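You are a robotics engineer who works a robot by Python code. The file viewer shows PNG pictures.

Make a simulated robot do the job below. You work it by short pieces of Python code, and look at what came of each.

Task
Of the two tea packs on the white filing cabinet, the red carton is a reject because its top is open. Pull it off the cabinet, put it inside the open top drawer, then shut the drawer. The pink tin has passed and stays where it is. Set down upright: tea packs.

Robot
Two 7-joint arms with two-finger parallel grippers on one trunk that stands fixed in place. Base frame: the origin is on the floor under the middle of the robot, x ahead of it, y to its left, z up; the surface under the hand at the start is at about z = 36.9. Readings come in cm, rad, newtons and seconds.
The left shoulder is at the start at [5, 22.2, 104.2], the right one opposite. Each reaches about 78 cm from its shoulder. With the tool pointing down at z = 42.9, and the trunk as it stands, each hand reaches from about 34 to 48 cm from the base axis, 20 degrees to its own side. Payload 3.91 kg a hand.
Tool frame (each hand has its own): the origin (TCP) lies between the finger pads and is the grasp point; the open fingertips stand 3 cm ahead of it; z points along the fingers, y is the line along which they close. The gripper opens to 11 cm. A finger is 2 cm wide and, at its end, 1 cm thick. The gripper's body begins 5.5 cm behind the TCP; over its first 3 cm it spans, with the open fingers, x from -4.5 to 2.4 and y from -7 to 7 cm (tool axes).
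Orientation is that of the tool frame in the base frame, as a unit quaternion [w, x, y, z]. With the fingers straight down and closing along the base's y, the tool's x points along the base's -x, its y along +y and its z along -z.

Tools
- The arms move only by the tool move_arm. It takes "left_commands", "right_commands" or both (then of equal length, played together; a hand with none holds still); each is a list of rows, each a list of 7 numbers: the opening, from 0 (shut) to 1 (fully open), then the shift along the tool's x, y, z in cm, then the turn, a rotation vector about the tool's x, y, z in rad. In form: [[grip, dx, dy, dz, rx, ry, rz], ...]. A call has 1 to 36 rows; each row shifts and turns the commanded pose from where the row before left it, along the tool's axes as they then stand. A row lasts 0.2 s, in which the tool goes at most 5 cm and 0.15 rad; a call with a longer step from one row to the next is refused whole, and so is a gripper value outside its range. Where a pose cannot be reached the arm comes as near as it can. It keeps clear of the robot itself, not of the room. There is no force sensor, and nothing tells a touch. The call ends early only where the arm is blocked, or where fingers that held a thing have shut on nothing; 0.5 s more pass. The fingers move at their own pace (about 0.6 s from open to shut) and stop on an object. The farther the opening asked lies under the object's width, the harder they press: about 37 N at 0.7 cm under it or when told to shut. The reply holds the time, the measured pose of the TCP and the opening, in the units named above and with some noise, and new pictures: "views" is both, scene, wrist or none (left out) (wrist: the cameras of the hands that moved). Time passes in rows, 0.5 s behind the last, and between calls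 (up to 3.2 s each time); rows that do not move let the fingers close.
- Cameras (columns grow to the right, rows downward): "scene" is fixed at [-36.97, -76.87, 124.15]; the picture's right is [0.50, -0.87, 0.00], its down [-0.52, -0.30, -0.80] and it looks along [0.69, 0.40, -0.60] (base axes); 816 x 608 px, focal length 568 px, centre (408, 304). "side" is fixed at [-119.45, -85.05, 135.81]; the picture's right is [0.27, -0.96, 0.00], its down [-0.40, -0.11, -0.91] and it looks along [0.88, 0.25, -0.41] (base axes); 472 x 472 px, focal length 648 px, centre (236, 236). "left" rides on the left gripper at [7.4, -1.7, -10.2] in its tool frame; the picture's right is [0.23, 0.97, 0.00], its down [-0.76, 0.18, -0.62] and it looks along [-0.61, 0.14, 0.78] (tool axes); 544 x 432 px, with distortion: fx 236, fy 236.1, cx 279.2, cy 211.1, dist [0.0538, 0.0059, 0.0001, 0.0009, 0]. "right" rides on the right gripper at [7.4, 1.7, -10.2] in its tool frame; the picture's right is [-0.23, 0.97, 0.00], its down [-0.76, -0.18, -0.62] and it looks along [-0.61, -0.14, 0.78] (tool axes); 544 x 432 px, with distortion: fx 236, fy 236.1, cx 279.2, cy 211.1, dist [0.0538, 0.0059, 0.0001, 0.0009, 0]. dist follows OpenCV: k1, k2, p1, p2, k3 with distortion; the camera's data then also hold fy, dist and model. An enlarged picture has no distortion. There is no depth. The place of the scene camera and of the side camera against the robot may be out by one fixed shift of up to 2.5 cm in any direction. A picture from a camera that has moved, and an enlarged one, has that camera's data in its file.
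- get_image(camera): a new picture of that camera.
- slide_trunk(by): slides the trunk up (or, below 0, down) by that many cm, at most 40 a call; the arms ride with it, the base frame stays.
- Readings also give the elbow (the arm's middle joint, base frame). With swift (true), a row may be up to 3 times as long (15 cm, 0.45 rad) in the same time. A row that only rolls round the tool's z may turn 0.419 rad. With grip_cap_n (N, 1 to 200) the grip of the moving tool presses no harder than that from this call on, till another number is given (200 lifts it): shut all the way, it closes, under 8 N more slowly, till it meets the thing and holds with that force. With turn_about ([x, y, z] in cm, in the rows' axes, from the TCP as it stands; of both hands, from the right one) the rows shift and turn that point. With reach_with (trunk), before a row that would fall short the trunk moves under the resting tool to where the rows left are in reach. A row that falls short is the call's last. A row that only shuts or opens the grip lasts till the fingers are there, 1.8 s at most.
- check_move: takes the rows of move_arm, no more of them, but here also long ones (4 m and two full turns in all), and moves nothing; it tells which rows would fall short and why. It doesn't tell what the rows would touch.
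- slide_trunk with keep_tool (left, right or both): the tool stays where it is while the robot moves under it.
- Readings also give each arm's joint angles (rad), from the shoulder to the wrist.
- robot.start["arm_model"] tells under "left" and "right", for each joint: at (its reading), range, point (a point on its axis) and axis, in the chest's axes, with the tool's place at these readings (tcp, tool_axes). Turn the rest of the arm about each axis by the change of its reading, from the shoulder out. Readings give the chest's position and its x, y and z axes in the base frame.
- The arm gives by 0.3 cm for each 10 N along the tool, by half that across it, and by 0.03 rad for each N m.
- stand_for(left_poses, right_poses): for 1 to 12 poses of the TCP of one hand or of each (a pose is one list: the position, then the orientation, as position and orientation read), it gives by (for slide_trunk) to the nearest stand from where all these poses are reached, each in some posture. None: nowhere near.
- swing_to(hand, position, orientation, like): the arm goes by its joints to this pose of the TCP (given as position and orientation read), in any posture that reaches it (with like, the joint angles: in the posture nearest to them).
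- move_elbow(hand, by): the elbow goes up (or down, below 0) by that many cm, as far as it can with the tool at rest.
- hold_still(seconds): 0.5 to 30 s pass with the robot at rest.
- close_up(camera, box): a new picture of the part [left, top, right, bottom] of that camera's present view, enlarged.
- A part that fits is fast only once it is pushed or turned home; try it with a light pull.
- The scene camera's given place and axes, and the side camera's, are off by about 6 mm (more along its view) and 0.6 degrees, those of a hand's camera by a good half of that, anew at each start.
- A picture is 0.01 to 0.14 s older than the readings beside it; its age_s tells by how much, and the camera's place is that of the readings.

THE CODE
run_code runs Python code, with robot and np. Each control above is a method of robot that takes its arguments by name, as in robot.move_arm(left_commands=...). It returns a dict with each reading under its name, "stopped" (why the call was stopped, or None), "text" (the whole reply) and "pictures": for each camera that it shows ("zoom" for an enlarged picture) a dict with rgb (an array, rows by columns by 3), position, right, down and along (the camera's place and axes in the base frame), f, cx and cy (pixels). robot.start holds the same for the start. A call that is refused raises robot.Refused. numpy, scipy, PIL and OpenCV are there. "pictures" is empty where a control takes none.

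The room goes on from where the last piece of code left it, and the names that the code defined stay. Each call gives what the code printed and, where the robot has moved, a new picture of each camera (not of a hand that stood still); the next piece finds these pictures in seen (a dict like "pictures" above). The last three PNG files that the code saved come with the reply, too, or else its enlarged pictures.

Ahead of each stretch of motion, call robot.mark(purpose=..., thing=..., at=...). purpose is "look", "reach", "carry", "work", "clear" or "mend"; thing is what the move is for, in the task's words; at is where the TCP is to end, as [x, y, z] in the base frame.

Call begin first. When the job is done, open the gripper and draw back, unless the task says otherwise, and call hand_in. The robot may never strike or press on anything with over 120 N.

Request:
begin()

```text
The code runs in /workdir/runs/start0.
time: 0.0
left_position: [43.69, -6.73, 99.06]
left_orientation: [-0.001, 0.0, 1.0, 0.001]
left_gripper_width: 11.04
left_joint angles: [1.604, -0.087, -1.112, 1.218, 1.436, -2.011, 1.283]
left_elbow: [34.63, 18.0, 106.16]
right_position: [27.47, -37.69, 92.34]
right_orientation: [0.001, 0.001, 1.0, -0.001]
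right_gripper_width: 11.01
right_joint angles: [0.353, 2.121, -0.358, 2.276, 2.002, -1.281, 0.449]
right_elbow: [1.52, -48.3, 118.93]
trunk travel left (down, up): [-28.4, 19.9]
chest position: [-0.13, 0.0, 104.24]
chest axes: [[1.0, 0.0, 0.0], [0.0, 1.0, 0.0], [0.0, 0.0, 1.0]]
at 0 s; pictures: scene, right, left, side
```

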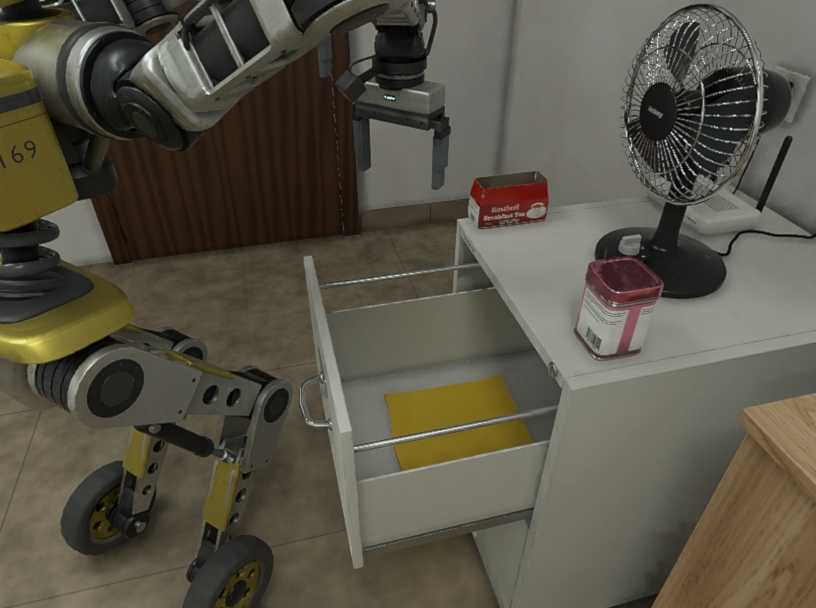

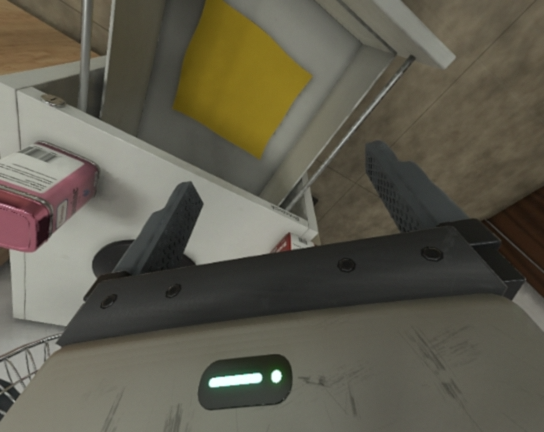

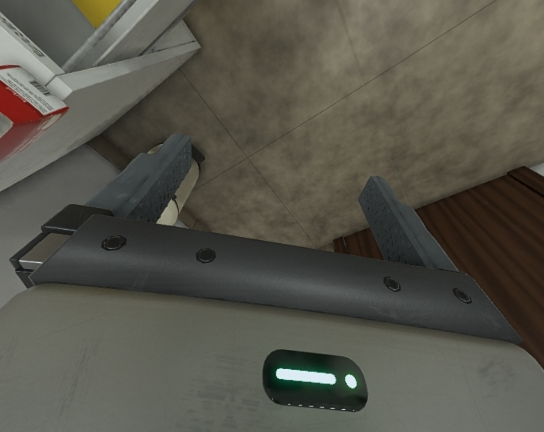

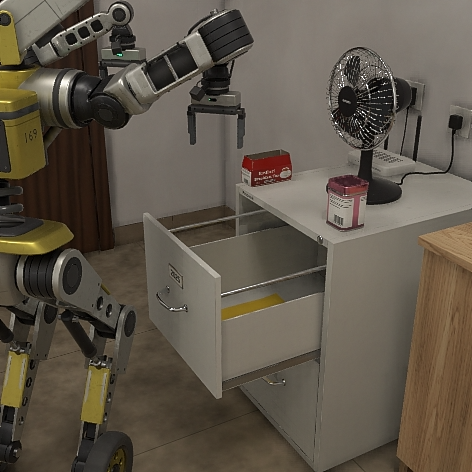

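```python
import numpy as np, cv2
from PIL import Image
S=robot.start
print(S.keys())
print(S['arm_model'])
for k,v in S['pictures'].items():
    print(k,{a:b for a,b in v.items() if a!='rgb'})
z=robot.close_up(camera='scene',box=[440,150,580,250]);Z1=z['pictures']['zoom']
print({a:b for a,b in Z1.items() if a!='rgb'},Z1['rgb'].shape)
z=robot.close_up(camera='side',box=[225,135,305,205]);Z2=z['pictures']['zoom']
z=robot.close_up(camera='left',box=[0,20,140,180]);Z3=z['pictures']['zoom']
```

```text
dict_keys(['stopped', 'text', 'time', 'left_position', 'left_orientation', 'left_gripper_width', 'left_joint angles', 'left_elbow', 'right_position', 'right_orientation', 'right_gripper_width', 'right_joint angles', 'right_elbow', 'trunk travel left (down, up)', 'chest position', 'chest axes', 'pictures', 'arm_model'])
{'left': {'at': [1.60396, -0.08657, -1.11108, 1.21824, 1.43658, -2.0101, 1.28299], 'range': [[-1.15192, 2.96706], [-0.40143, 2.56563], [-2.56563, 2.56563], [0.03491, 2.51327], [-2.86234, 2.86234], [-2.00713, 2.00713], [-3.00197, 3.00197]], 'point': [[5.0, 15.78, 0.0], [5.0, 22.22, 0.0], [13.89, 21.45, 0.3], [34.45, 17.87, 1.87], [38.75, 10.32, 5.54], [43.79, -6.67, 13.87], [43.79, -6.67, 8.37]], 'axis': [[0.0, -1.0, 0.0], [-0.0332, 0.0, 0.9994], [-0.9957, 0.0864, -0.0331], [-0.0086, -0.4421, -0.8969], [-0.2573, 0.8677, -0.4252], [-0.9587, -0.2843, 0.0001], [0.0001, 0.0, 1.0]], 'slides': [False, False, False, False, False, False, False], 'tcp': [43.79, -6.67, -5.13], 'tool_axes': [[-1.0, -0.0004, 0.0001], [-0.0004, 1.0, 0.0], [-0.0001, 0.0, -1.0]]}, 'right': {'at': [0.35273, 2.1204, -0.35762, 2.27678, 2.00172, -1.28107, 0.44872], 'range': [[-1.15192, 2.96706], [-0.40143, 2.56563], [-2.56563, 2.56563], [0.03491, 2.51327], [-2.86234, 2.86234], [-2.00713, 2.00713],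 [-3.00197, 3.00197]], 'point': [[5.0, -15.78, 0.0], [5.0, -22.22, 0.0], [3.39, -29.84, 4.38], [1.59, -47.97, 14.67], [10.56, -45.69, 12.85], [27.49, -37.58, 7.27], [27.5, -37.58, 1.77]], 'axis': [[0.0, -1.0, 0.0], [-0.9384, 0.0, -0.3454], [-0.1804, -0.8527, 0.4902], [0.0526, 0.4893, 0.8705], [0.8645, 0.4141, -0.285], [0.4323, -0.9018, 0.001], [0.0011, -0.0005, -1.0]], 'slides': [False, False, False, False, False, False, False], 'tcp': [27.51, -37.59, -11.73], 'tool_axes': [[-1.0, 0.0018, -0.0011], [0.0018, 1.0, -0.0005], [0.0011, -0.0005, -1.0]]}}
scene {'position': array([-36.97, -76.87, 124.15]), 'right': array([ 0.5014, -0.8652,  0.    ]), 'down': array([-0.5201, -0.3013, -0.7992]), 'along': array([ 0.6915,  0.4007, -0.6011]), 'f': 567.8, 'cx': 408.0, 'cy': 304.0, 'age_s': 0.028}
right {'position': array([ 20.  , -35.84, 102.62]), 'right': array([0.2287, 0.9735, 0.    ]), 'down': array([ 0.7616, -0.1789,  0.6229]), 'along': array([ 0.6064, -0.1424, -0.7823]), 'f': 236.0, 'cx': 279.2, 'cy': 211.1, 'fy': 236.1, 'dist': array([0.0538, 0.0059, 0.0001, 0.0009, 0.    ]), 'model': 'radial', 'age_s': 0.026}
left {'position': array([ 36.42,  -8.42, 109.15]), 'right': array([-2.282e-01,  9.736e-01,  2.000e-04]), 'down': array([0.762 , 0.1786, 0.6225]), 'along': array([ 0.606 ,  0.1422, -0.7826]), 'f': 236.0, 'cx': 279.2, 'cy': 211.1, 'fy': 236.1, 'dist': array([0.0538, 0.0059, 0.0001, 0.0009, 0.    ]), 'model': 'radial', 'age_s': 0.045}
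side {'position': array([-119.45,  -85.05,  135.81]), 'right': array([ 0.2747, -0.9615,  0.    ]), 'down': array([-0.3959, -0.1131, -0.9113]), 'along': array([ 0.8762,  0.2504, -0.4118]), 'f': 648.4, 'cx': 236.0, 'cy': 236.0, 'age_s': 0.03}
{'position': array([-36.97, -76.87, 124.15]), 'right': array([ 0.5014, -0.8652,  0.    ]), 'down': array([-0.5201, -0.3013, -0.7992]), 'along': array([ 0.6915,  0.4007, -0.6011]), 'f': 3309.4, 'cx': -186.5, 'cy': 910.2, 'age_s': 0.028} (608, 816, 3)
at 0 s; pictures: 002_zoom.png, 003_zoom.png, 004_zoom.png
```

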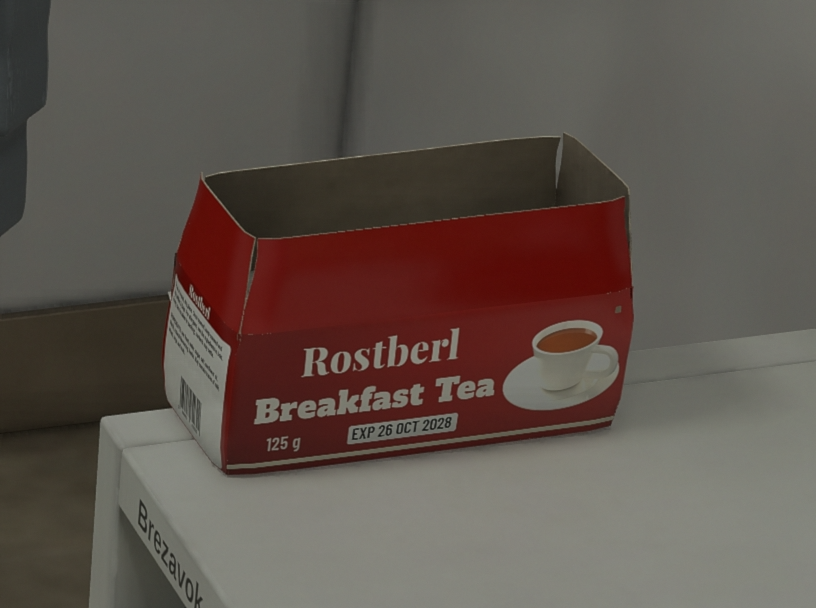

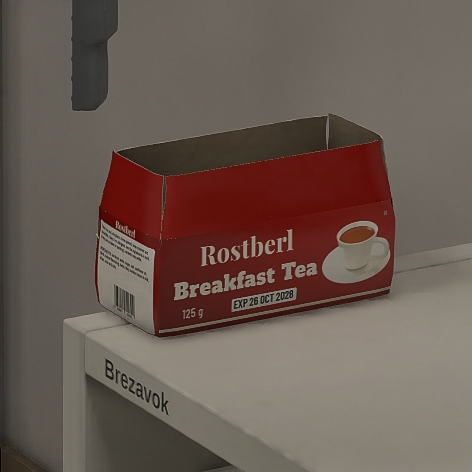

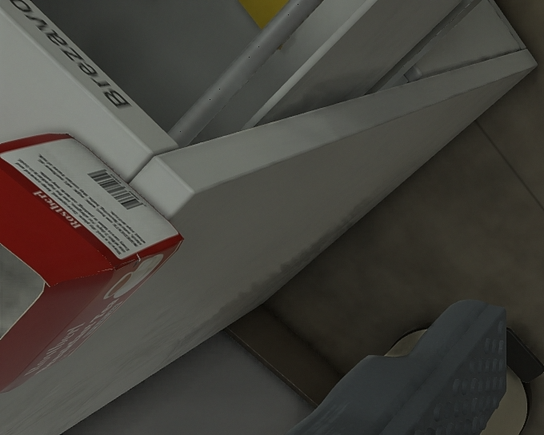

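```python
def ray(c,u,v):
    if 'dist' in c and c.get('dist') is not None:
        K=np.array([[c['f'],0,c['cx']],[0,c.get('fy',c['f']),c['cy']],[0,0,1]])
        p=cv2.undistortPoints(np.array([[[u,v]]],float),K,np.array(c['dist']))[0,0]
    else: p=[(u-c['cx'])/c['f'],(v-c['cy'])/c['f']]
    d=np.array(c['right'])*p[0]+np.array(c['down'])*p[1]+np.array(c['along'])
    return np.array(c['position'],float),d/np.linalg.norm(d)
def tri(*obs):
    A=np.zeros((3,3));b=np.zeros(3);R=[ray(*o) for o in obs]
    for p,d in R:
        M=np.eye(3)-np.outer(d,d);A+=M;b+=M@p
    x=np.linalg.solve(A,b)
    return np.round(x,2),[round(float(np.linalg.norm(np.cross(x-p,d))),2) for p,d in R]
def onz(c,u,v,z):
    p,d=ray(c,u,v);return np.round(p+d*(z-p[2])/d[2],2)
def proj(c,X):
    X=np.array(X,float)-c['position'];q=np.array([X@c['right'],X@c['down'],X@c['along']])
    if c.get('dist') is not None:
        K=np.array([[c['f'],0,c['cx']],[0,c.get('fy',c['f']),c['cy']],[0,0,1]])
        return cv2.projectPoints(q[None],np.zeros(3),np.zeros(3),K,np.array(c['dist']))[0][0,0]
    return np.array([c['cx']+c['f']*q[0]/q[2],c['cy']+c['f']*q[1]/q[2]])
P=S['pictures'];sc,sd,L0,R0=P['scene'],P['side'],P['left'],P['right']
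print('cab corner far',tri((Z1,101,418),(Z2,64,320),(Z3,191,190)))
print('cab corner far',tri((Z1,101,418),(Z2,64,320),(Z3,160,155)))
print('carton near bottom',tri((Z1,226,475),(Z2,158,337),(Z3,70,135)))
print('carton far bottom',tri((Z1,168,405),(Z2,98,301),(Z3,183,237)))
print('carton near top',tri((Z1,256,238),(Z2,165,177)))
print('carton far top',tri((Z1,203,176),(Z2,113,151),(Z3,46,285)))
print('carton right bottom',tri((Z1,612,426),(Z2,390,293)))
print('carton right top',tri((Z1,627,194),(Z2,382,139)))
print('carton right top far',tri((Z1,562,134),(Z2,329,114)))
z=robot.close_up(camera='scene',box=[280,230,600,590]);Z4=z['pictures']['zoom']
z=robot.close_up(camera='side',box=[130,190,350,410]);Z5=z['pictures']['zoom']
z=robot.close_up(camera='right',box=[40,0,460,260]);Z6=z['pictures']['zoom']
```

```text
cab corner far (array([ 51.93, -35.84,  71.22]), [0.46, 0.56, 0.86])
cab corner far (array([ 50.31, -36.42,  71.96]), [0.64, 0.41, 0.92])
carton near bottom (array([ 50.52, -41.03,  71.27]), [0.44, 0.62, 0.87])
carton far bottom (array([ 54.61, -36.98,  71.11]), [0.59, 0.81, 0.82])
carton near top (array([ 50.41, -41.67,  79.94]), [0.25, 0.25])
carton far top (array([ 54.62, -37.71,  79.2 ]), [0.44, 0.58, 0.81])
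carton right bottom (array([ 57.9 , -51.41,  72.55]), [0.28, 0.28])
carton right top (array([ 58.28, -50.63,  80.29]), [0.26, 0.26])
carton right top far (array([ 61.86, -47.22,  80.2 ]), [0.3, 0.3])
at 0 s; pictures: 005_zoom.png, 006_zoom.png, 007_zoom.png
```

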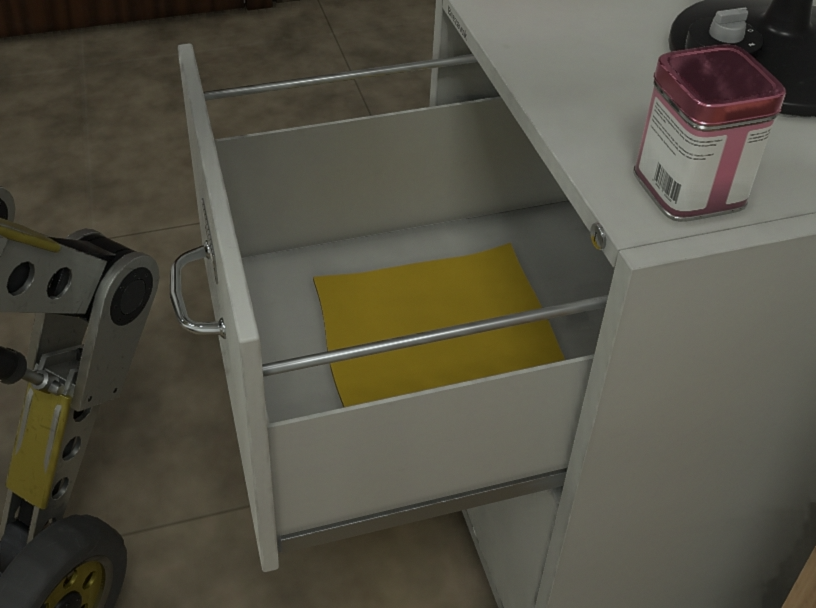

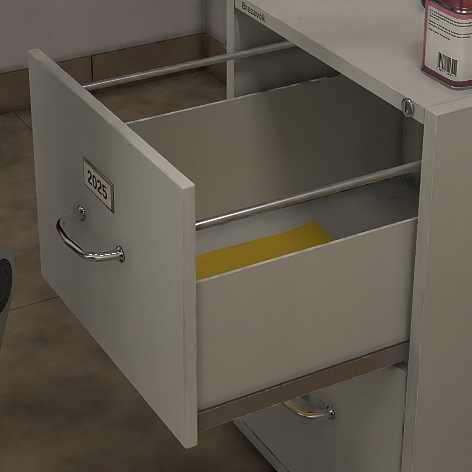

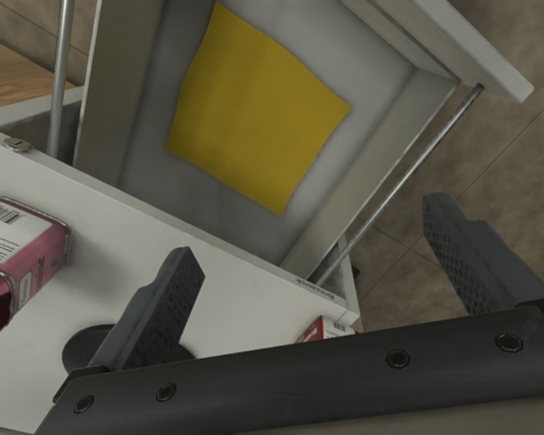

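```python
print('front top far outer',tri((Z4,179,46),(Z5,28,51),(Z6,533,88)), tri((Z4,179,46),(Z5,28,51)))
print('front top far inner',tri((Z4,191,44),(Z5,39,49),(Z6,521,101)))
print('front top near outer',tri((Z4,241,342),(Z5,183,189)))
print('front top near inner',tri((Z4,259,339),(Z5,195,186)))
print('front bot near outer',tri((Z4,263,572),(Z5,186,449)))
print('lock',tri((Z4,598,236),(Z5,408,106),(Z6,17,145)))
print('cab near corner',tri((Z4,632,269),(Z5,436,114)))
print('yellow far-back',tri((Z4,512,244),(Z5,313,222),(Z6,282,215)))
print('yellow far-front',tri((Z4,314,277),(Z6,352,107)))
print('rail far front',tri((Z4,206,96),(Z5,85,87),(Z6,480,87)))
print('handle near base',tri((Z4,222,327),(Z5,120,254)))
print('handle far base',tri((Z4,207,250),(Z5,82,212)))
print('cab far corner',tri((Z1,101,418),(Z3,191,190),(Z6,359,314)),tri((Z3,191,190),(Z6,359,314)))
z=robot.close_up(camera='scene',box=[330,70,480,200]);Z7=z['pictures']['zoom']
z=robot.close_up(camera='side',box=[175,75,255,155]);Z8=z['pictures']['zoom']
z=robot.close_up(camera='right',box=[250,185,340,260]);Z9=z['pictures']['zoom']
```

```text
front top far outer (array([ 28.42, -17.19,  69.59]), [0.25, 0.3, 0.13]) (array([ 29.35, -16.56,  69.07]), [0.19, 0.19])
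front top far inner (array([ 29.22, -18.22,  69.72]), [0.22, 0.19, 0.08])
front top near outer (array([ -1.04, -46.54,  69.56]), [0.0, 0.0])
front top near inner (array([ -0.19, -47.54,  69.61]), [0.0, 0.0])
front bot near outer (array([ -1.05, -46.34,  37.02]), [0.1, 0.1])
lock (array([ 22.07, -65.37,  70.41]), [0.24, 0.59, 0.55])
cab near corner (array([ 17.18, -69.37,  72.69]), [0.03, 0.03])
yellow far-back (array([ 49.78, -49.17,  38.25]), [0.68, 0.36, 0.92])
yellow far-front (array([ 32.16, -30.76,  38.35]), [0.32, 0.32])
rail far front (array([ 27.78, -22.19,  65.91]), [0.99, 2.23, 1.72])
handle near base (array([  9.81, -35.28,  53.96]), [0.03, 0.03])
handle far base (array([ 17.24, -27.82,  54.27]), [0.08, 0.08])
cab far corner (array([ 51.81, -35.87,  70.58]), [0.82, 0.42, 0.46]) (array([ 51.81, -35.86,  69.92]), [0.0, 0.0])
at 0 s; pictures: 008_zoom.png, 009_zoom.png, 010_zoom.png
```

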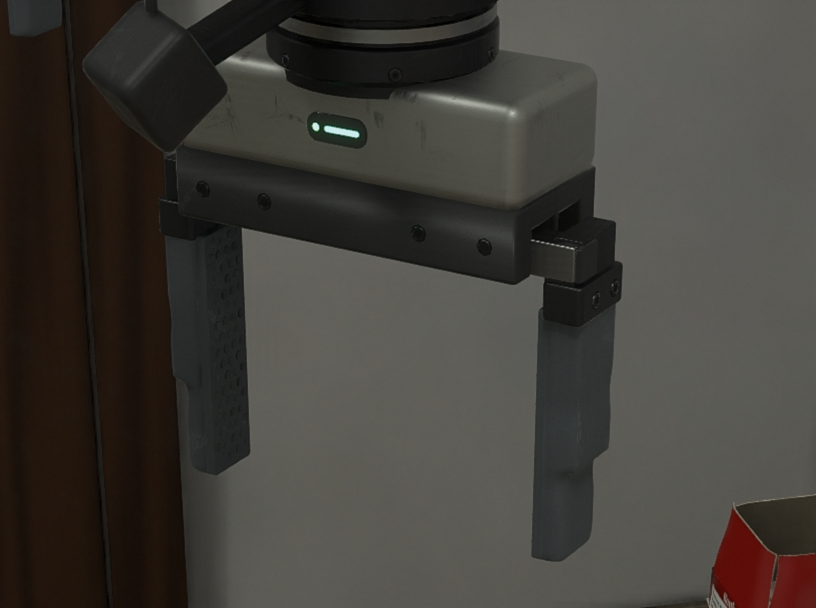

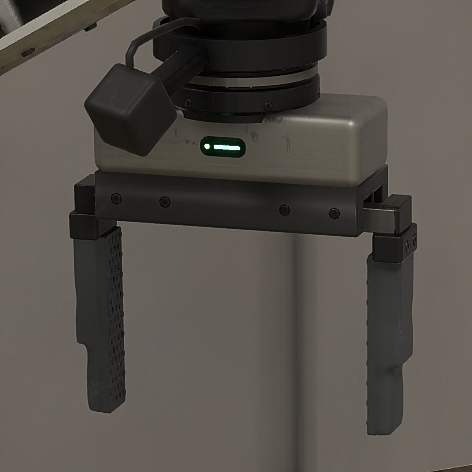

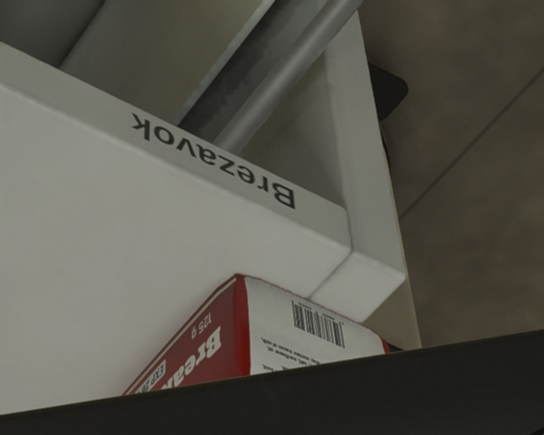

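```python
T=np.array(S['right_position'])
for nm,c in (('Z7',Z7),('Z8',Z8)):
    for dy in (5.5,6.5,-5.5,-6.5):
        print(nm,dy,[np.round(proj(c,T+[dx,dy,-3])) for dx in (-1,1)])
print('tip +y inner front(-x)',tri((Z7,215,475),(Z8,110,413)))
print('tip +y inner back(+x)',tri((Z7,250,455),(Z8,126,400)))
print('tip -y inner front',tri((Z7,532,556),(Z8,367,434)))
print('tip -y outer front',tri((Z7,560,561),(Z8,389,436)))
for a,b in (((203,188),(116,198)),((264,201),(165,201)),((418,233),(285,210)),((484,247),(334,213)),((316,127),(207,146))):
    print(tri((Z7,*a),(Z8,*b)))
print('screws in right cam')
for uv in ((432,255),(347,265),(173,290),(109,301),(276,376)):
    p,d=ray(R0,*uv);print(p,d, p+d*(T[0]-2.4-p[0])/d[0])
```

```text
Z7 5.5 [array([202., 496.]), array([237., 473.])]
Z7 6.5 [array([176., 489.]), array([211., 466.])]
Z7 -5.5 [array([513., 575.]), array([544., 549.])]
Z7 -6.5 [array([542., 582.]), array([574., 556.])]
Z8 5.5 [array([103., 439.]), array([119., 426.])]
Z8 6.5 [array([ 81., 437.]), array([ 97., 424.])]
Z8 -5.5 [array([356., 460.]), array([369., 447.])]
Z8 -6.5 [array([379., 462.]), array([392., 449.])]
tip +y inner front(-x) (array([ 26.51, -32.59,  90.3 ]), [0.2, 0.2])
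tip +y inner back(+x) (array([ 28.31, -32.7 ,  90.33]), [0.23, 0.23])
tip -y inner front (array([ 26.03, -43.92,  90.47]), [0.2, 0.2])
tip -y outer front (array([ 26.12, -44.81,  90.46]), [0.17, 0.17])
(array([ 25.38, -33.49,  99.62]), [0.22, 0.22])
(array([ 25.22, -35.64,  99.67]), [0.23, 0.23])
(array([ 24.93, -40.78,  99.72]), [0.21, 0.21])
(array([ 24.86, -42.85,  99.74]), [0.23, 0.23])
(array([ 25.14, -37.47, 102.01]), [0.23, 0.23])
screws in right cam
[ 20.   -35.84 102.62] [ 0.74294218  0.36734678 -0.55954736] [ 25.07       -33.33314519  98.80152639]
[ 20.   -35.84 102.62] [ 0.79315385  0.08877412 -0.60251649] [ 25.07       -35.27253783  98.76859262]
[ 20.   -35.84 102.62] [ 0.66149231 -0.55387236 -0.50562173] [ 25.07       -40.08514819  98.74466819]
[ 20.   -35.84 102.62] [ 0.57091619 -0.69675255 -0.43427019] [ 25.07       -42.02748514  98.76347969]
[ 20.   -35.84 102.62] [ 0.9271567  -0.22931757 -0.29630036] [ 25.07       -37.09398444 100.99973147]
at 0 s; pictures: none, as the robot has not moved
```

```python
z=robot.close_up(camera='left',box=[0,50,100,130]);Z10=z['pictures']['zoom']
z=robot.close_up(camera='scene',box=[455,160,560,238]);Z11=z['pictures']['zoom']
z=robot.close_up(camera='right',box=[150,120,420,260]);Z12=z['pictures']['zoom']
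```

```text
at 0 s; pictures: 011_zoom.png, 012_zoom.png, 013_zoom.png
```

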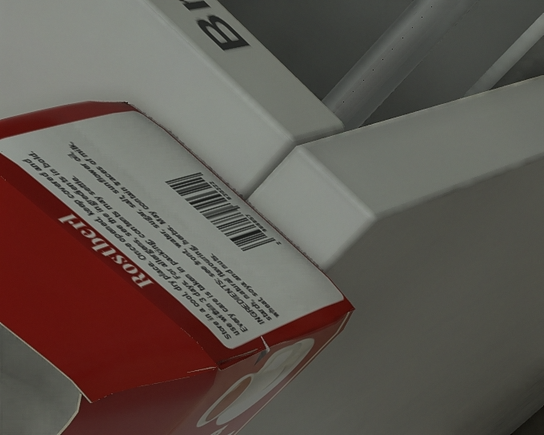

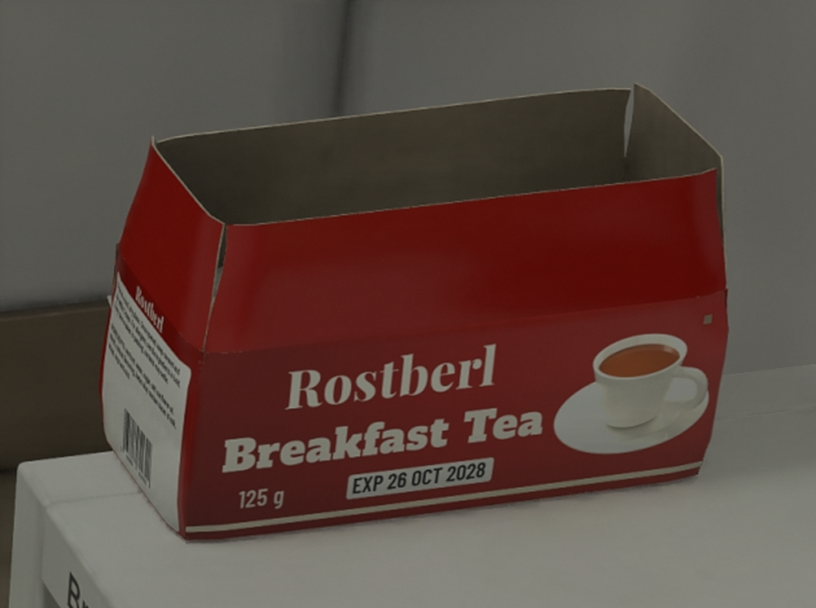

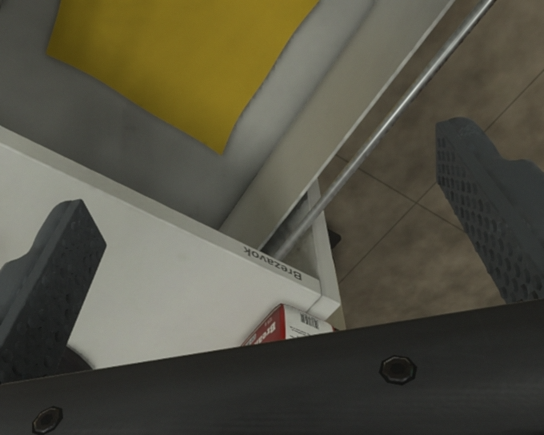

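```python
z=robot.close_up(camera='scene',box=[180,240,420,460]);Z13=z['pictures']['zoom']
z=robot.close_up(camera='side',box=[0,190,240,472]);Z14=z['pictures']['zoom']
z=robot.close_up(camera='right',box=[300,0,470,135]);Z15=z['pictures']['zoom']
```

```text
at 0 s; pictures: 014_zoom.png, 015_zoom.png, 016_zoom.png
```

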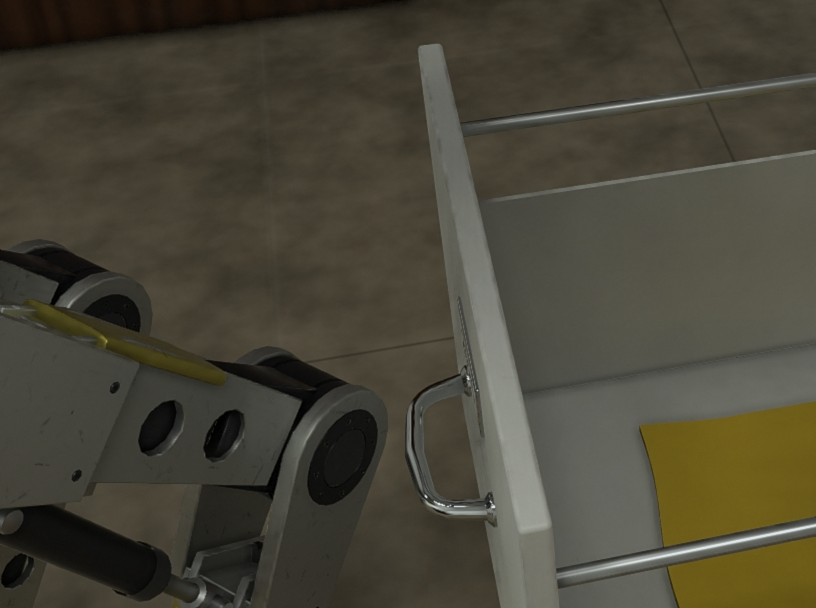

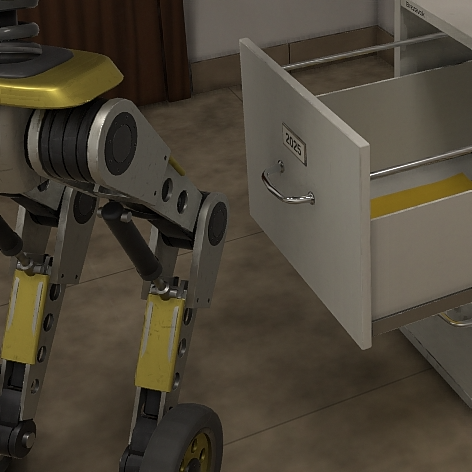

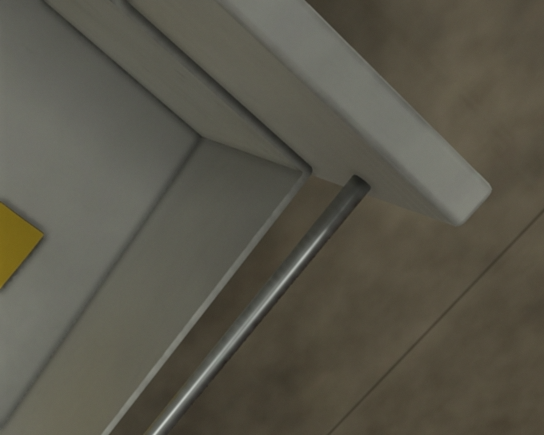

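```python
from scipy.optimize import least_squares
from scipy.spatial.transform import Rotation as Rot, Slerp
cams={'sc':[sc,Z1,Z4,Z7,Z11,Z13],'sd':[sd,Z2,Z5,Z8,Z14],'L':[L0,Z3,Z10],'R':[R0,Z6,Z9,Z12,Z15]}
def cname(c):
    for k,v in cams.items():
        if any(c is x for x in v): return k
pts={
'cabfar':[(Z11,18,465),(Z2,64,320),(Z10,377,218),(Z9,406,274)],
'cabseam':[(Z11,46,507),(Z2,84,334),(Z10,295,143),(Z9,353,251)],
'c_nb':[(Z11,185,541),(Z2,158,337),(Z10,128,102),(Z9,238,273)],
'c_fb':[(Z11,108,447),(Z2,98,301),(Z10,354,308)],
'c_ft':[(Z11,153,141),(Z2,113,151),(Z10,82,394)],
'c_nt':[(Z11,224,224),(Z2,165,177)],
'c_nm':[(Z11,203,353),(Z2,160,239)],
'c_fm':[(Z11,118,245),(Z2,100,207),(Z10,217,368)],
'c_rb':[(Z11,699,476),(Z2,390,293)],
'c_rm':[(Z11,727,290),(Z2,392,200)],
'c_rt':[(Z11,721,156),(Z2,382,137)],
'c_rft':[(Z11,634,85),(Z2,329,114)],
'f_tfo':[(Z13,418,46),(Z5,28,51),(Z15,492,188)],
'f_tfi':[(Z13,441,44),(Z5,39,49),(Z15,460,225)],
'f_tno':[(Z13,521,533),(Z5,183,189)],
'f_tni':[(Z13,551,528),(Z5,195,186)],
'f_bno':[(Z4,263,572),(Z5,186,449)],
'lock':[(Z4,598,236),(Z5,408,106),(Z6,17,145)],
'cabnear':[(Z4,632,269),(Z5,436,114)],
'y_fb':[(Z4,512,244),(Z5,313,222),(Z12,222,154)],
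'y_ff':[(Z13,640,426),(Z15,45,235)],
'h_n':[(Z13,490,508),(Z5,120,254)],
'h_f':[(Z13,467,380),(Z5,82,212)],
's1':[(Z7,203,188),(Z8,116,198),(R0,432,255)],
's2':[(Z7,264,201),(Z8,165,201),(Z12,398,370)],
's3':[(Z7,418,233),(Z8,285,210),(Z12,47,420)],
's4':[(Z7,484,247),(Z8,334,213),(R0,109,301)],
}
known=[(T+[-1,5.5,-3],[(Z7,215,475),(Z8,110,413)]),(T+[1,5.5,-3],[(Z7,250,455),(Z8,126,400)]),(T+[-1,-5.5,-3],[(Z7,532,556),(Z8,367,434)])]
names=list(pts);ck=list(cams)
def adj(c,p):
    R=Rot.from_rotvec(p[3:6]).as_matrix();d=dict(c)
    d['position']=c['position']+p[:3]
    for k in('right','down','along'): d[k]=R@c[k]
    return d
def unpack(x):
    cp={k:x[6*i:6*i+6].copy() for i,k in enumerate(ck)};sh=x[24:27]
    cp2={k:v.copy() for k,v in cp.items()}
    cp2['sc'][:3]+=sh;cp2['sd'][:3]+=sh
    return cp,cp2,sh,x[27:].reshape(-1,3)
def res(x):
    cp,cp2,sh,X=unpack(x);r=[]
    def add(Xi,obs,w=1):
        for c,u,v in obs:
            k=cname(c);f0=cams[k][0]['f']
            r.extend(w*(proj(adj(c,cp2[k]),Xi)-[u,v])*f0/c['f']/0.5)
    for n,Xi in zip(names,X): add(Xi,pts[n])
    for Xi,o in known: add(Xi,o,0.5)
    for k in ck:
        s=(0.5,0.008) if k in('sc','sd') else (0.25,0.005)
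        r.extend(cp[k][:3]/s[0]);r.extend(cp[k][3:]/s[1])
    r.extend(sh/1.3)
    return np.array(r)
x0=np.concatenate([np.zeros(27)]+[tri(*pts[n])[0] for n in names])
sol=least_squares(res,x0,loss='soft_l1');cp,CP,sh,X=unpack(sol.x)
print(sol.cost,sh,{k:np.round(v,3) for k,v in CP.items()})
W=dict(zip(names,X))
a=W['f_tfo']-W['f_tno'];b=W['cabfar']-W['cabnear'];print(np.degrees(np.arctan2(a[1],a[0])),np.degrees(np.arctan2(b[1],b[0])))
ang=(np.arctan2(a[1],a[0])+np.arctan2(b[1],b[0]))/2
U=np.array([np.cos(ang),np.sin(ang),0]);N=np.array([np.sin(ang),-np.cos(ang),0]);Zv=np.array([0,0,1.])
def cab(p): return np.round([p@U,p@N,p[2]],2)
for n in names: print(n,np.round(W[n],2),cab(W[n]))
def A(c): return adj(c,CP[cname(c)])
for uv in ((216,2),(352,107),(282,215),(166,150)): print('cloth',cab(onz(A(Z6),*uv,37)))
print('floor corner',cab(onz(A(Z15),202,137,36.9)), 'near floor edge',cab(onz(A(Z6),118,185,36.9)))
print('knee',tri((A(Z13),343,457),(A(Z14),217,223)))
print('tin',tri((A(sc),624,272),(A(sd),347,182)),'fan hub',tri((A(sc),656,112),(A(sd),347,102)),'fan knob',tri((A(sc),665,245),(A(sd),365,184)))
```

```text
11.185073051681368 [ 0.47646695  0.23215628 -0.52511308] {'sc': array([ 0.634, -0.004, -0.496, -0.001,  0.004,  0.01 ]), 'sd': array([ 0.392,  0.517, -0.629,  0.002,  0.005, -0.001]), 'L': array([ 0.01 , -0.123,  0.006, -0.003,  0.   ,  0.   ]), 'R': array([ 0.003,  0.125,  0.067,  0.001, -0.003, -0.   ])}
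45.21744034428936 45.13344178095379
cabfar [ 51.76 -35.58  70.49] [11.25 61.8  70.49]
cabseam [ 50.24 -37.12  70.53] [ 9.09 61.8  70.53]
c_nb [ 50.13 -40.85  70.73] [ 6.36 64.36 70.73]
c_fb [ 54.4  -36.79  70.5 ] [12.26 64.51 70.5 ]
c_ft [ 54.16 -37.51  78.66] [11.57 64.85 78.66]
c_nt [ 50.84 -40.9   78.68] [ 6.83 64.89 78.68]
c_nm [ 50.12 -40.93  75.75] [ 6.31 64.4  75.75]
c_fm [ 54.35 -36.75  75.69] [12.25 64.46 75.69]
c_rb [ 59.43 -50.4   70.72] [ 6.15 77.68 70.72]
c_rm [ 60.1  -50.18  75.38] [ 6.78 78.   75.38]
c_rt [ 60.53 -49.42  78.48] [ 7.62 77.77 78.48]
c_rft [ 63.02 -46.27  78.64] [11.61 77.32 78.64]
f_tfo [ 28.79 -16.28  68.42] [ 8.75 31.9  68.42]
f_tfi [ 29.82 -17.25  68.38] [ 8.79 33.31 68.38]
f_tno [ -0.59 -45.88  68.25] [-32.96  31.93  68.25]
f_tni [  0.33 -46.88  68.26] [-33.02  33.28  68.26]
f_bno [ -0.8  -45.7   35.62] [-32.98  31.65  35.62]
lock [ 22.   -65.09  69.77] [-30.65  61.49  69.77]
cabnear [ 18.79 -68.71  70.72] [-35.49  61.76  70.72]
y_fb [ 50.47 -48.72  36.85] [ 1.02 70.14 36.85]
y_ff [ 32.45 -30.1   37.08] [ 1.52 44.23 37.08]
h_n [  9.99 -34.6   52.76] [-17.5   31.47  52.76]
h_f [ 17.58 -27.06  52.99] [-6.8  31.55 52.99]
s1 [ 25.36 -33.07  98.68] [-5.58 41.3  98.68]
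s2 [ 25.34 -35.13  98.66] [-7.06 42.73 98.66]
s3 [ 25.34 -40.16  98.64] [-10.62  46.28  98.64]
s4 [ 25.34 -42.22  98.64] [-12.08  47.74  98.64]
cloth [-24.86  43.72  37.  ]
cloth [ 1.47 44.26 37.  ]
cloth [ 0.9 69.6 37. ]
cloth [-25.13  69.35  37.  ]
floor corner [ 7.24 33.71 36.9 ] near floor edge [-31.7   81.64  36.9 ]
knee (array([ 15.68, -16.26,  41.79]), [0.09, 0.09])
tin (array([ 32.75, -69.45,  81.05]), [0.04, 0.04]) fan hub (array([ 51.5 , -66.  ,  96.43]), [0.07, 0.07]) fan knob (array([ 62.92, -71.73,  70.17]), [0.08, 0.08])
at 0 s; pictures: none, as the robot has not moved
```

```python
from scipy.interpolate import CubicSpline, PchipInterpolator
def B(u,n,z): return U*u+N*n+Zv*z
def q2R(q): return Rot.from_quat([q[1],q[2],q[3],q[0]])
def R2q(R): q=R.as_quat();return [float(q[3]),float(q[0]),float(q[1]),float(q[2])]
def pose(r): return np.array(r['right_position'],float),q2R(r['right_orientation'])
def torows(p,R,poses,grips):
    rows=[]
    for (p1,R1),g in zip(poses,grips):
        rows.append([float(g)]+[float(x) for x in R.inv().apply(p1-p)]+[float(x) for x in (R.inv()*R1).as_rotvec()]);p,R=p1,R1
    return rows
def rounded(way,rad):
    way=[np.array(w,float) for w in way];out=[way[0]]
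    for i in range(1,len(way)-1):
        a,b,c=way[i-1:i+2];r=rad[i-1] if np.ndim(rad) else rad
        r1=min(r,np.linalg.norm(a-b)*(0.95 if i==1 else 0.5));r2=min(r,np.linalg.norm(c-b)*(0.95 if i==len(way)-2 else 0.5))
        s=b+(a-b)/np.linalg.norm(a-b)*r1;e=b+(c-b)/np.linalg.norm(c-b)*r2
        out+=[(1-t)**2*s+2*t*(1-t)*b+t*t*e for t in np.linspace(0,1,15)]
    out.append(way[-1]);return np.array(out)
def path(way,R0_,R1_,n,rad=5,rspan=(0,1),acc=0.3):
    C=rounded(way,rad);s=np.r_[0,np.cumsum(np.linalg.norm(np.diff(C,axis=0),axis=1))]
    t=(np.arange(n)+.5)/n;v=np.minimum(1,np.minimum(t,1-t)/acc);v=np.sin(v*np.pi/2);f=np.cumsum(v)/v.sum()
    sl=Slerp([0,1],Rot.concatenate([R0_,R1_]))
    return [(np.array([np.interp(x*s[-1],s,C[:,k]) for k in range(3)]),sl(float(np.clip((x-rspan[0])/(rspan[1]-rspan[0]),0,1)))) for x in f]
def show(r):
    p,R=pose(r);print('stopped',r['stopped'],'t',r['time'],'pos',p,'cab',cab(p),'q',r['right_orientation'],'w',r['right_gripper_width'],'elbow',cab(np.array(r['right_elbow'])),'j',r['right_joint angles'],'chest',r['chest position'])
Rg=Rot.from_matrix(np.column_stack([-N,U,-Zv]))
p0,Rr=pose(S)
keys=[(B(9.3,71.2,85),Rg),(B(9.3,71.2,74.9),Rg),(B(9.3,71.2,80),Rg),(B(-8,51,80),Rg),(B(-8,51,41.5),Rg)]
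print(robot.check_move(right_commands=torows(p0,Rr,keys,[1]*5))['text'])
print(robot.stand_for(right_poses=[[float(x) for x in p]+R2q(R) for p,R in keys])['text'])
Z16=robot.close_up(camera='scene',box=[560,0,816,310])['pictures']['zoom']
Z17=robot.close_up(camera='side',box=[290,35,460,215])['pictures']['zoom']
Z18=robot.close_up(camera='side',box=[40,0,280,160])['pictures']['zoom']
```

```text
every row is in reach
by: None
at 0 s; pictures: scene, side, 019_zoom.png, 020_zoom.png, 021_zoom.png
```

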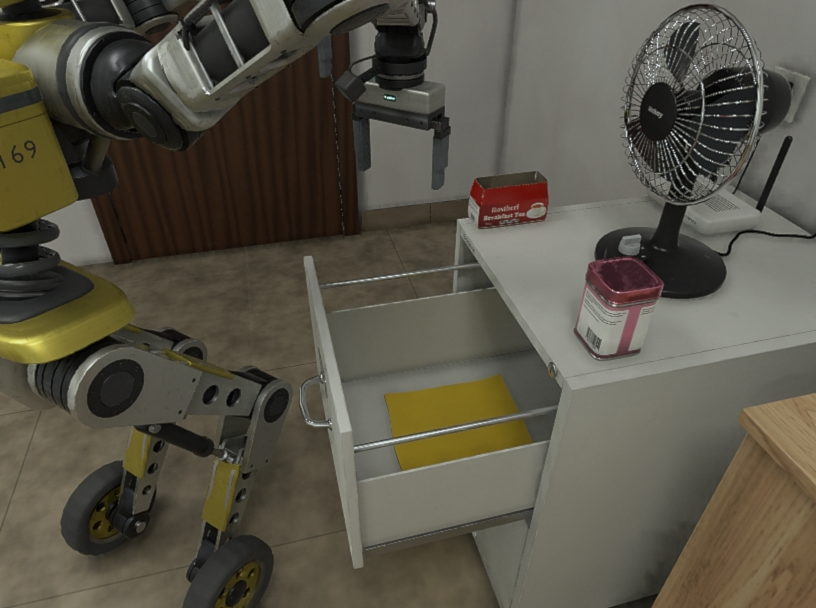

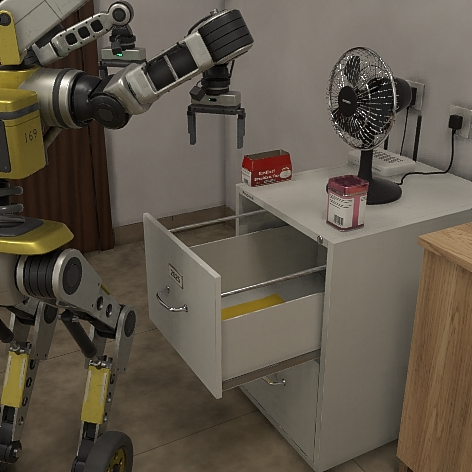

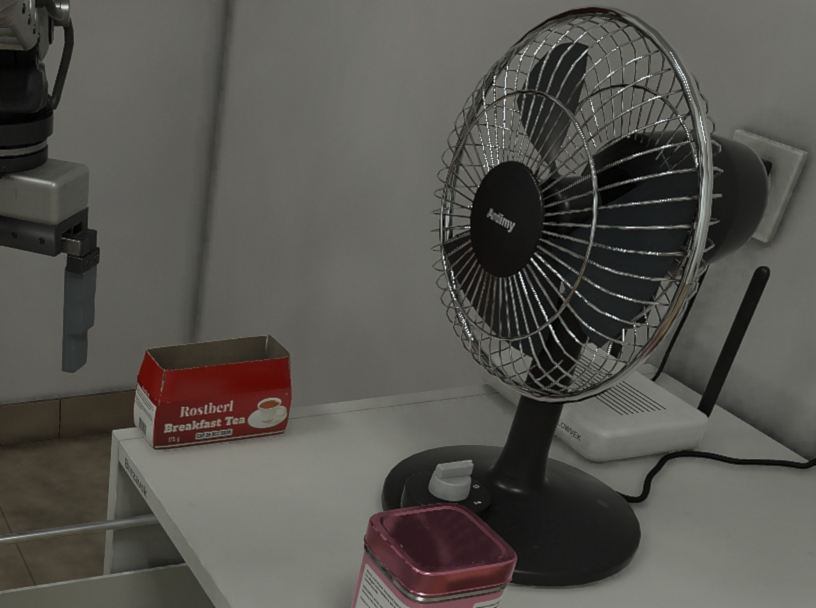

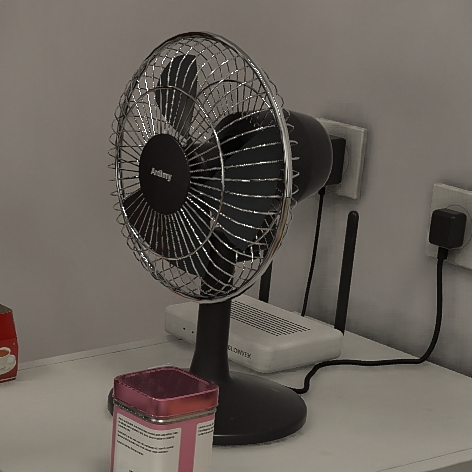

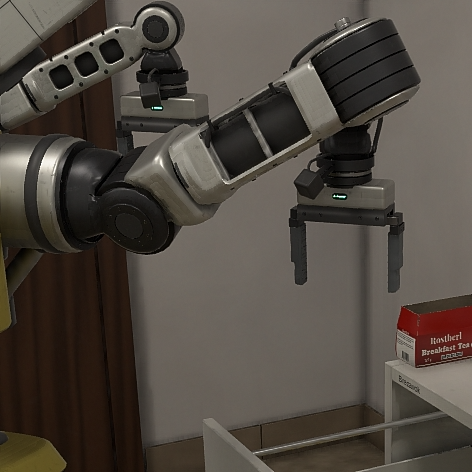

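```python
for nm,o in {'hip':((A(sc),116,390),(A(Z14),121,140)),'plate':((A(sc),133,315),(A(Z14),123,78)),'fanhub':((A(Z16),501,220),(A(Z17),161,175)),'knob':((A(Z16),455,466),(A(Z17),172,366))}.items():
    x,e=tri(*o);print(nm,x,cab(x),e)
def onn(c,u,v,n):
    p,d=ray(c,u,v);return p+d*(n-p@N)/(d@N)
print('label',[cab(onn(A(Z5),*uv,31.8)) for uv in ((82,157),(113,183),(113,213),(83,186))])
for p,R in keys: print(cab(p),robot.stand_for(right_poses=[[float(x) for x in p]+R2q(R)])['text'])
def Rt(a): 
    a=np.radians(a);return Rot.from_matrix(np.column_stack([-np.cos(a)*N-np.sin(a)*Zv,U,np.sin(a)*N-np.cos(a)*Zv]))
for u in (-12,-18):
  for a in (15,30):
    k2=keys+[(B(-8,51,76),Rg),(B(u,27,76),Rt(a)),(B(u,27,67),Rt(a)),(B(u,60,67),Rt(30)),(B(u,48,78),Rt(30))]
    print(u,a,robot.check_move(right_commands=torows(p0,Rr,k2,[1]*len(k2)))['text'])
```

```text
Traceback (most recent call last):
  File "code9", line 1, in <module>
    for nm,o in {'hip':((A(sc),116,390),(A(Z14),121,140)),'plate':((A(sc),133,315),(A(Z14),123,78)),'fanhub':((A(Z16),501,220),(A(Z17),161,175)),'knob':((A(Z16),455,466),(A(Z17),172,366))}.items():
                                                                                                               ~^^^^^
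  File "code7", line 70, in A
    def A(c): return adj(c,CP[cname(c)])
                           ~~^^^^^^^^^^
KeyError: None
at 0 s; pictures: none, as the robot has not moved
```

```python
cams['sc'].append(Z16);cams['sd']+= [Z17,Z18]
for nm,o in {'hip':((A(sc),116,390),(A(Z14),121,140)),'plate':((A(sc),133,315),(A(Z14),123,78)),'fanhub':((A(Z16),501,220),(A(Z17),161,175)),'knob':((A(Z16),455,466),(A(Z17),172,366))}.items():
    x,e=tri(*o);print(nm,x,cab(x),e)
def onn(c,u,v,n):
    p,d=ray(c,u,v);return p+d*(n-p@N)/(d@N)
print('label',[cab(onn(A(Z5),*uv,31.8)) for uv in ((82,157),(113,183),(113,213),(83,186))])
for p,R in keys: print(cab(p),robot.stand_for(right_poses=[[float(x) for x in p]+R2q(R)])['text'])
def Rt(a): 
    a=np.radians(a);return Rot.from_matrix(np.column_stack([-np.cos(a)*N-np.sin(a)*Zv,U,np.sin(a)*N-np.cos(a)*Zv]))
for u in (-12,-18):
  for a in (15,30):
    k2=keys+[(B(-8,51,76),Rg),(B(u,27,76),Rt(a)),(B(u,27,67),Rt(a)),(B(u,60,67),Rt(30)),(B(u,48,78),Rt(30))]
    print(u,a,robot.check_move(right_commands=torows(p0,Rr,k2,[1]*len(k2)))['text'])
```

```text
hip [-10.92 -17.37  70.34] [-20.02   4.5   70.34] [0.27, 0.27]
plate [ -3.27 -13.77  75.63] [-12.07   7.39  75.63] [0.2, 0.2]
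fanhub [ 50.52 -66.    96.7 ] [-11.2   82.36  96.7 ] [0.02, 0.02]
knob [ 49.1  -68.07  77.45] [-13.67  82.81  77.45] [0.54, 0.54]
label [array([-7.09, 31.8 , 60.48]), array([-15.8 ,  31.8 ,  61.03]), array([-15.44,  31.8 ,  56.97]), array([-6.93, 31.8 , 56.52])]
[ 9.3 71.2 85. ] by: None
[ 9.3 71.2 74.9] by: None
[ 9.3 71.2 80. ] by: None
[-8. 51. 80.] by: 0.0
[-8.  51.  41.5] by: -10.0
-12 15 right hand would fall short: row 7, 8, 9, 10 (row 7: joint 4 at its end (1 is at the shoulder); short by 14.1 cm and 0.157 rad; the last pose is in reach with the trunk moved by 5.0 cm; with reach_with the robot looks for a place from which the rows are in reach)
-12 30 right hand would fall short: row 7, 8, 9, 10 (row 7: joint 4 at its end (1 is at the shoulder); short by 15.6 cm and 0.332 rad; the last pose is in reach with the trunk moved by 5.0 cm; with reach_with the robot looks for a place from which the rows are in reach)
-18 15 right hand would fall short: row 7, 8, 9 (row 7: joint 4 at its end (1 is at the shoulder); short by 15.2 cm and 0.157 rad; another posture of the arm reaches the last pose; with reach_with the robot looks for a place from which the rows are in reach)
-18 30 right hand would fall short: row 7, 8, 9 (row 7: joint 4 at its end (1 is at the shoulder); short by 16.7 cm and 0.332 rad; another posture of the arm reaches the last pose; with reach_with the robot looks for a place from which the rows are in reach)
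at 0 s; pictures: scene, side
```

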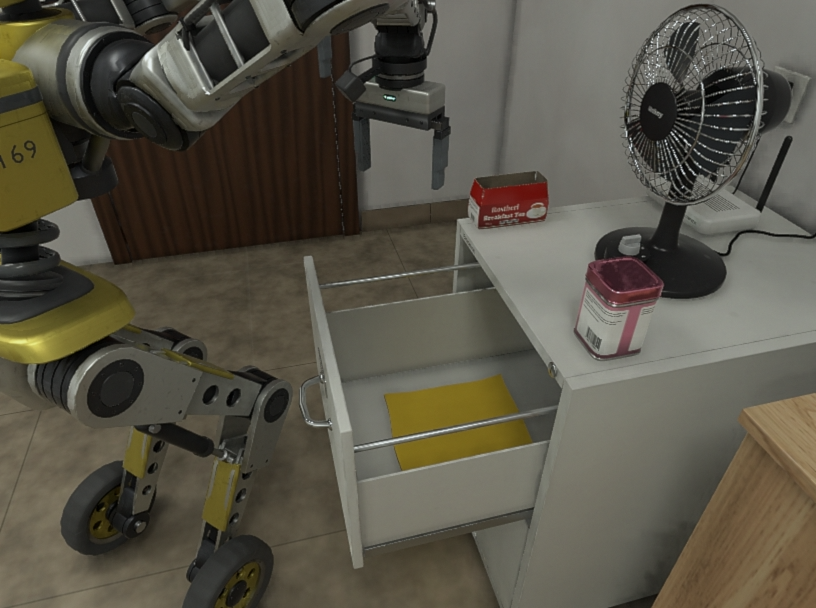

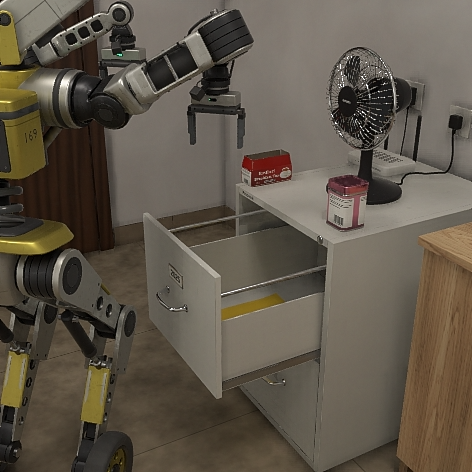

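```python
Rg=Rt(12);zt=Rg.apply([0,0,1])
G=B(9.3,70.9,75.3)
pre=G-9.5*zt
ps=path([p0,G-16*zt,pre],Rr,Rg,14,rad=7,rspan=(0,0.9))
rows=torows(p0,Rr,ps,[1]*len(ps))
print(np.round(np.linalg.norm(np.array(rows)[:,1:4],axis=1),1),np.round(np.linalg.norm(np.array(rows)[:,4:],axis=1),2))
ext=ps+[(G,Rg),(G+[0,0,4],Rg),(B(-10,52,79),Rg),(B(-10,52,41.7),Rg)]
ck_=robot.check_move(right_commands=torows(p0,Rr,ext,[1]*len(ext)))['text'];print(ck_)
if 'every row' in ck_:
    robot.mark(purpose='reach',thing='red carton',at=[float(x) for x in G])
    r=robot.move_arm(right_commands=rows);show(r)
```

```text
[0.5 1.5 2.3 2.8 2.9 2.9 2.9 2.9 2.9 2.9 2.8 2.3 1.5 0.5] [0.02 0.04 0.07 0.08 0.08 0.08 0.08 0.08 0.08 0.08 0.08 0.03 0.   0.  ]
every row is in reach
stopped None t 3.2 pos [ 55.38 -41.61  84.6 ] cab [ 9.53 68.61 84.6 ] q [0.096, 0.377, 0.921, -0.039] w 11.01 elbow [-10.23  46.85 114.87] j [-1.026, 2.464, 0.443, 1.213, 2.114, -0.979, 0.981] chest [-0.12, 0.0, 104.26]
at 3 s; pictures: scene, right, side
```

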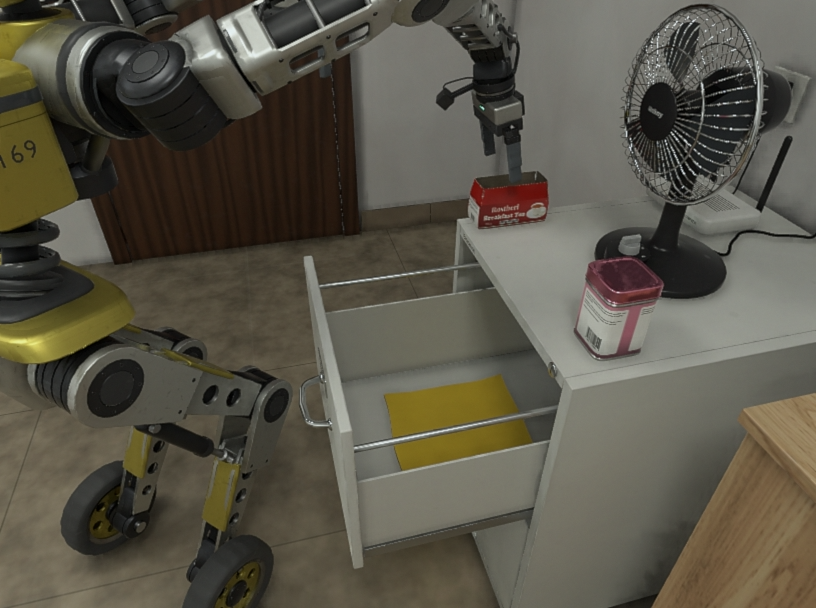

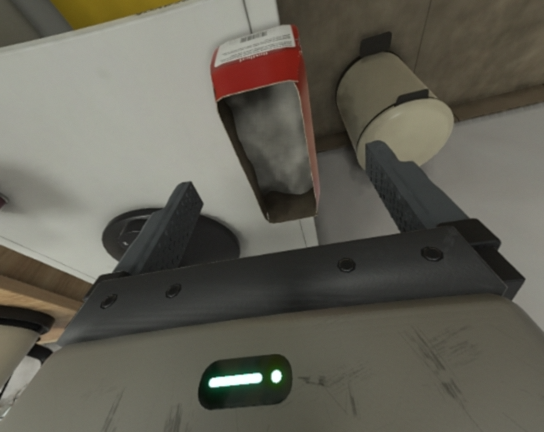

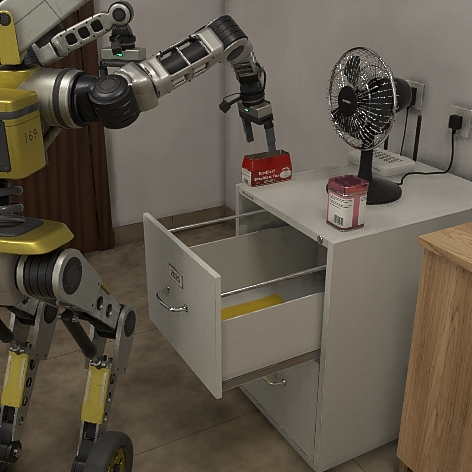

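```python
Z19=robot.close_up(camera='right',box=[140,0,420,230])['pictures']['zoom']
im=cv2.resize(np.ascontiguousarray(Z19['rgb']),None,fx=2,fy=2,interpolation=cv2.INTER_CUBIC)
for n in names:
    if n.startswith('c'):
        uv=proj(Z19,W[n])*2;cv2.circle(im,tuple(int(x) for x in uv),4,(0,255,0),1);cv2.putText(im,n,tuple(int(x)+4 for x in uv),0,0.45,(0,255,255))
Image.fromarray(im).save('ov.png')
print(Rg.inv()*pose(r)[1],(Rg.inv()*pose(r)[1]).as_rotvec(),cab(pre))
```

```text
Rotation.from_matrix(array([[ 0.99998508,  0.00510279,  0.00194942],
                            [-0.00510598,  0.99998563,  0.00163228],
                            [-0.00194106, -0.00164221,  0.99999677]])) [-0.00163726  0.00194525 -0.00510441] [ 9.3  68.92 84.59]
at 3 s; pictures: ov.png
```

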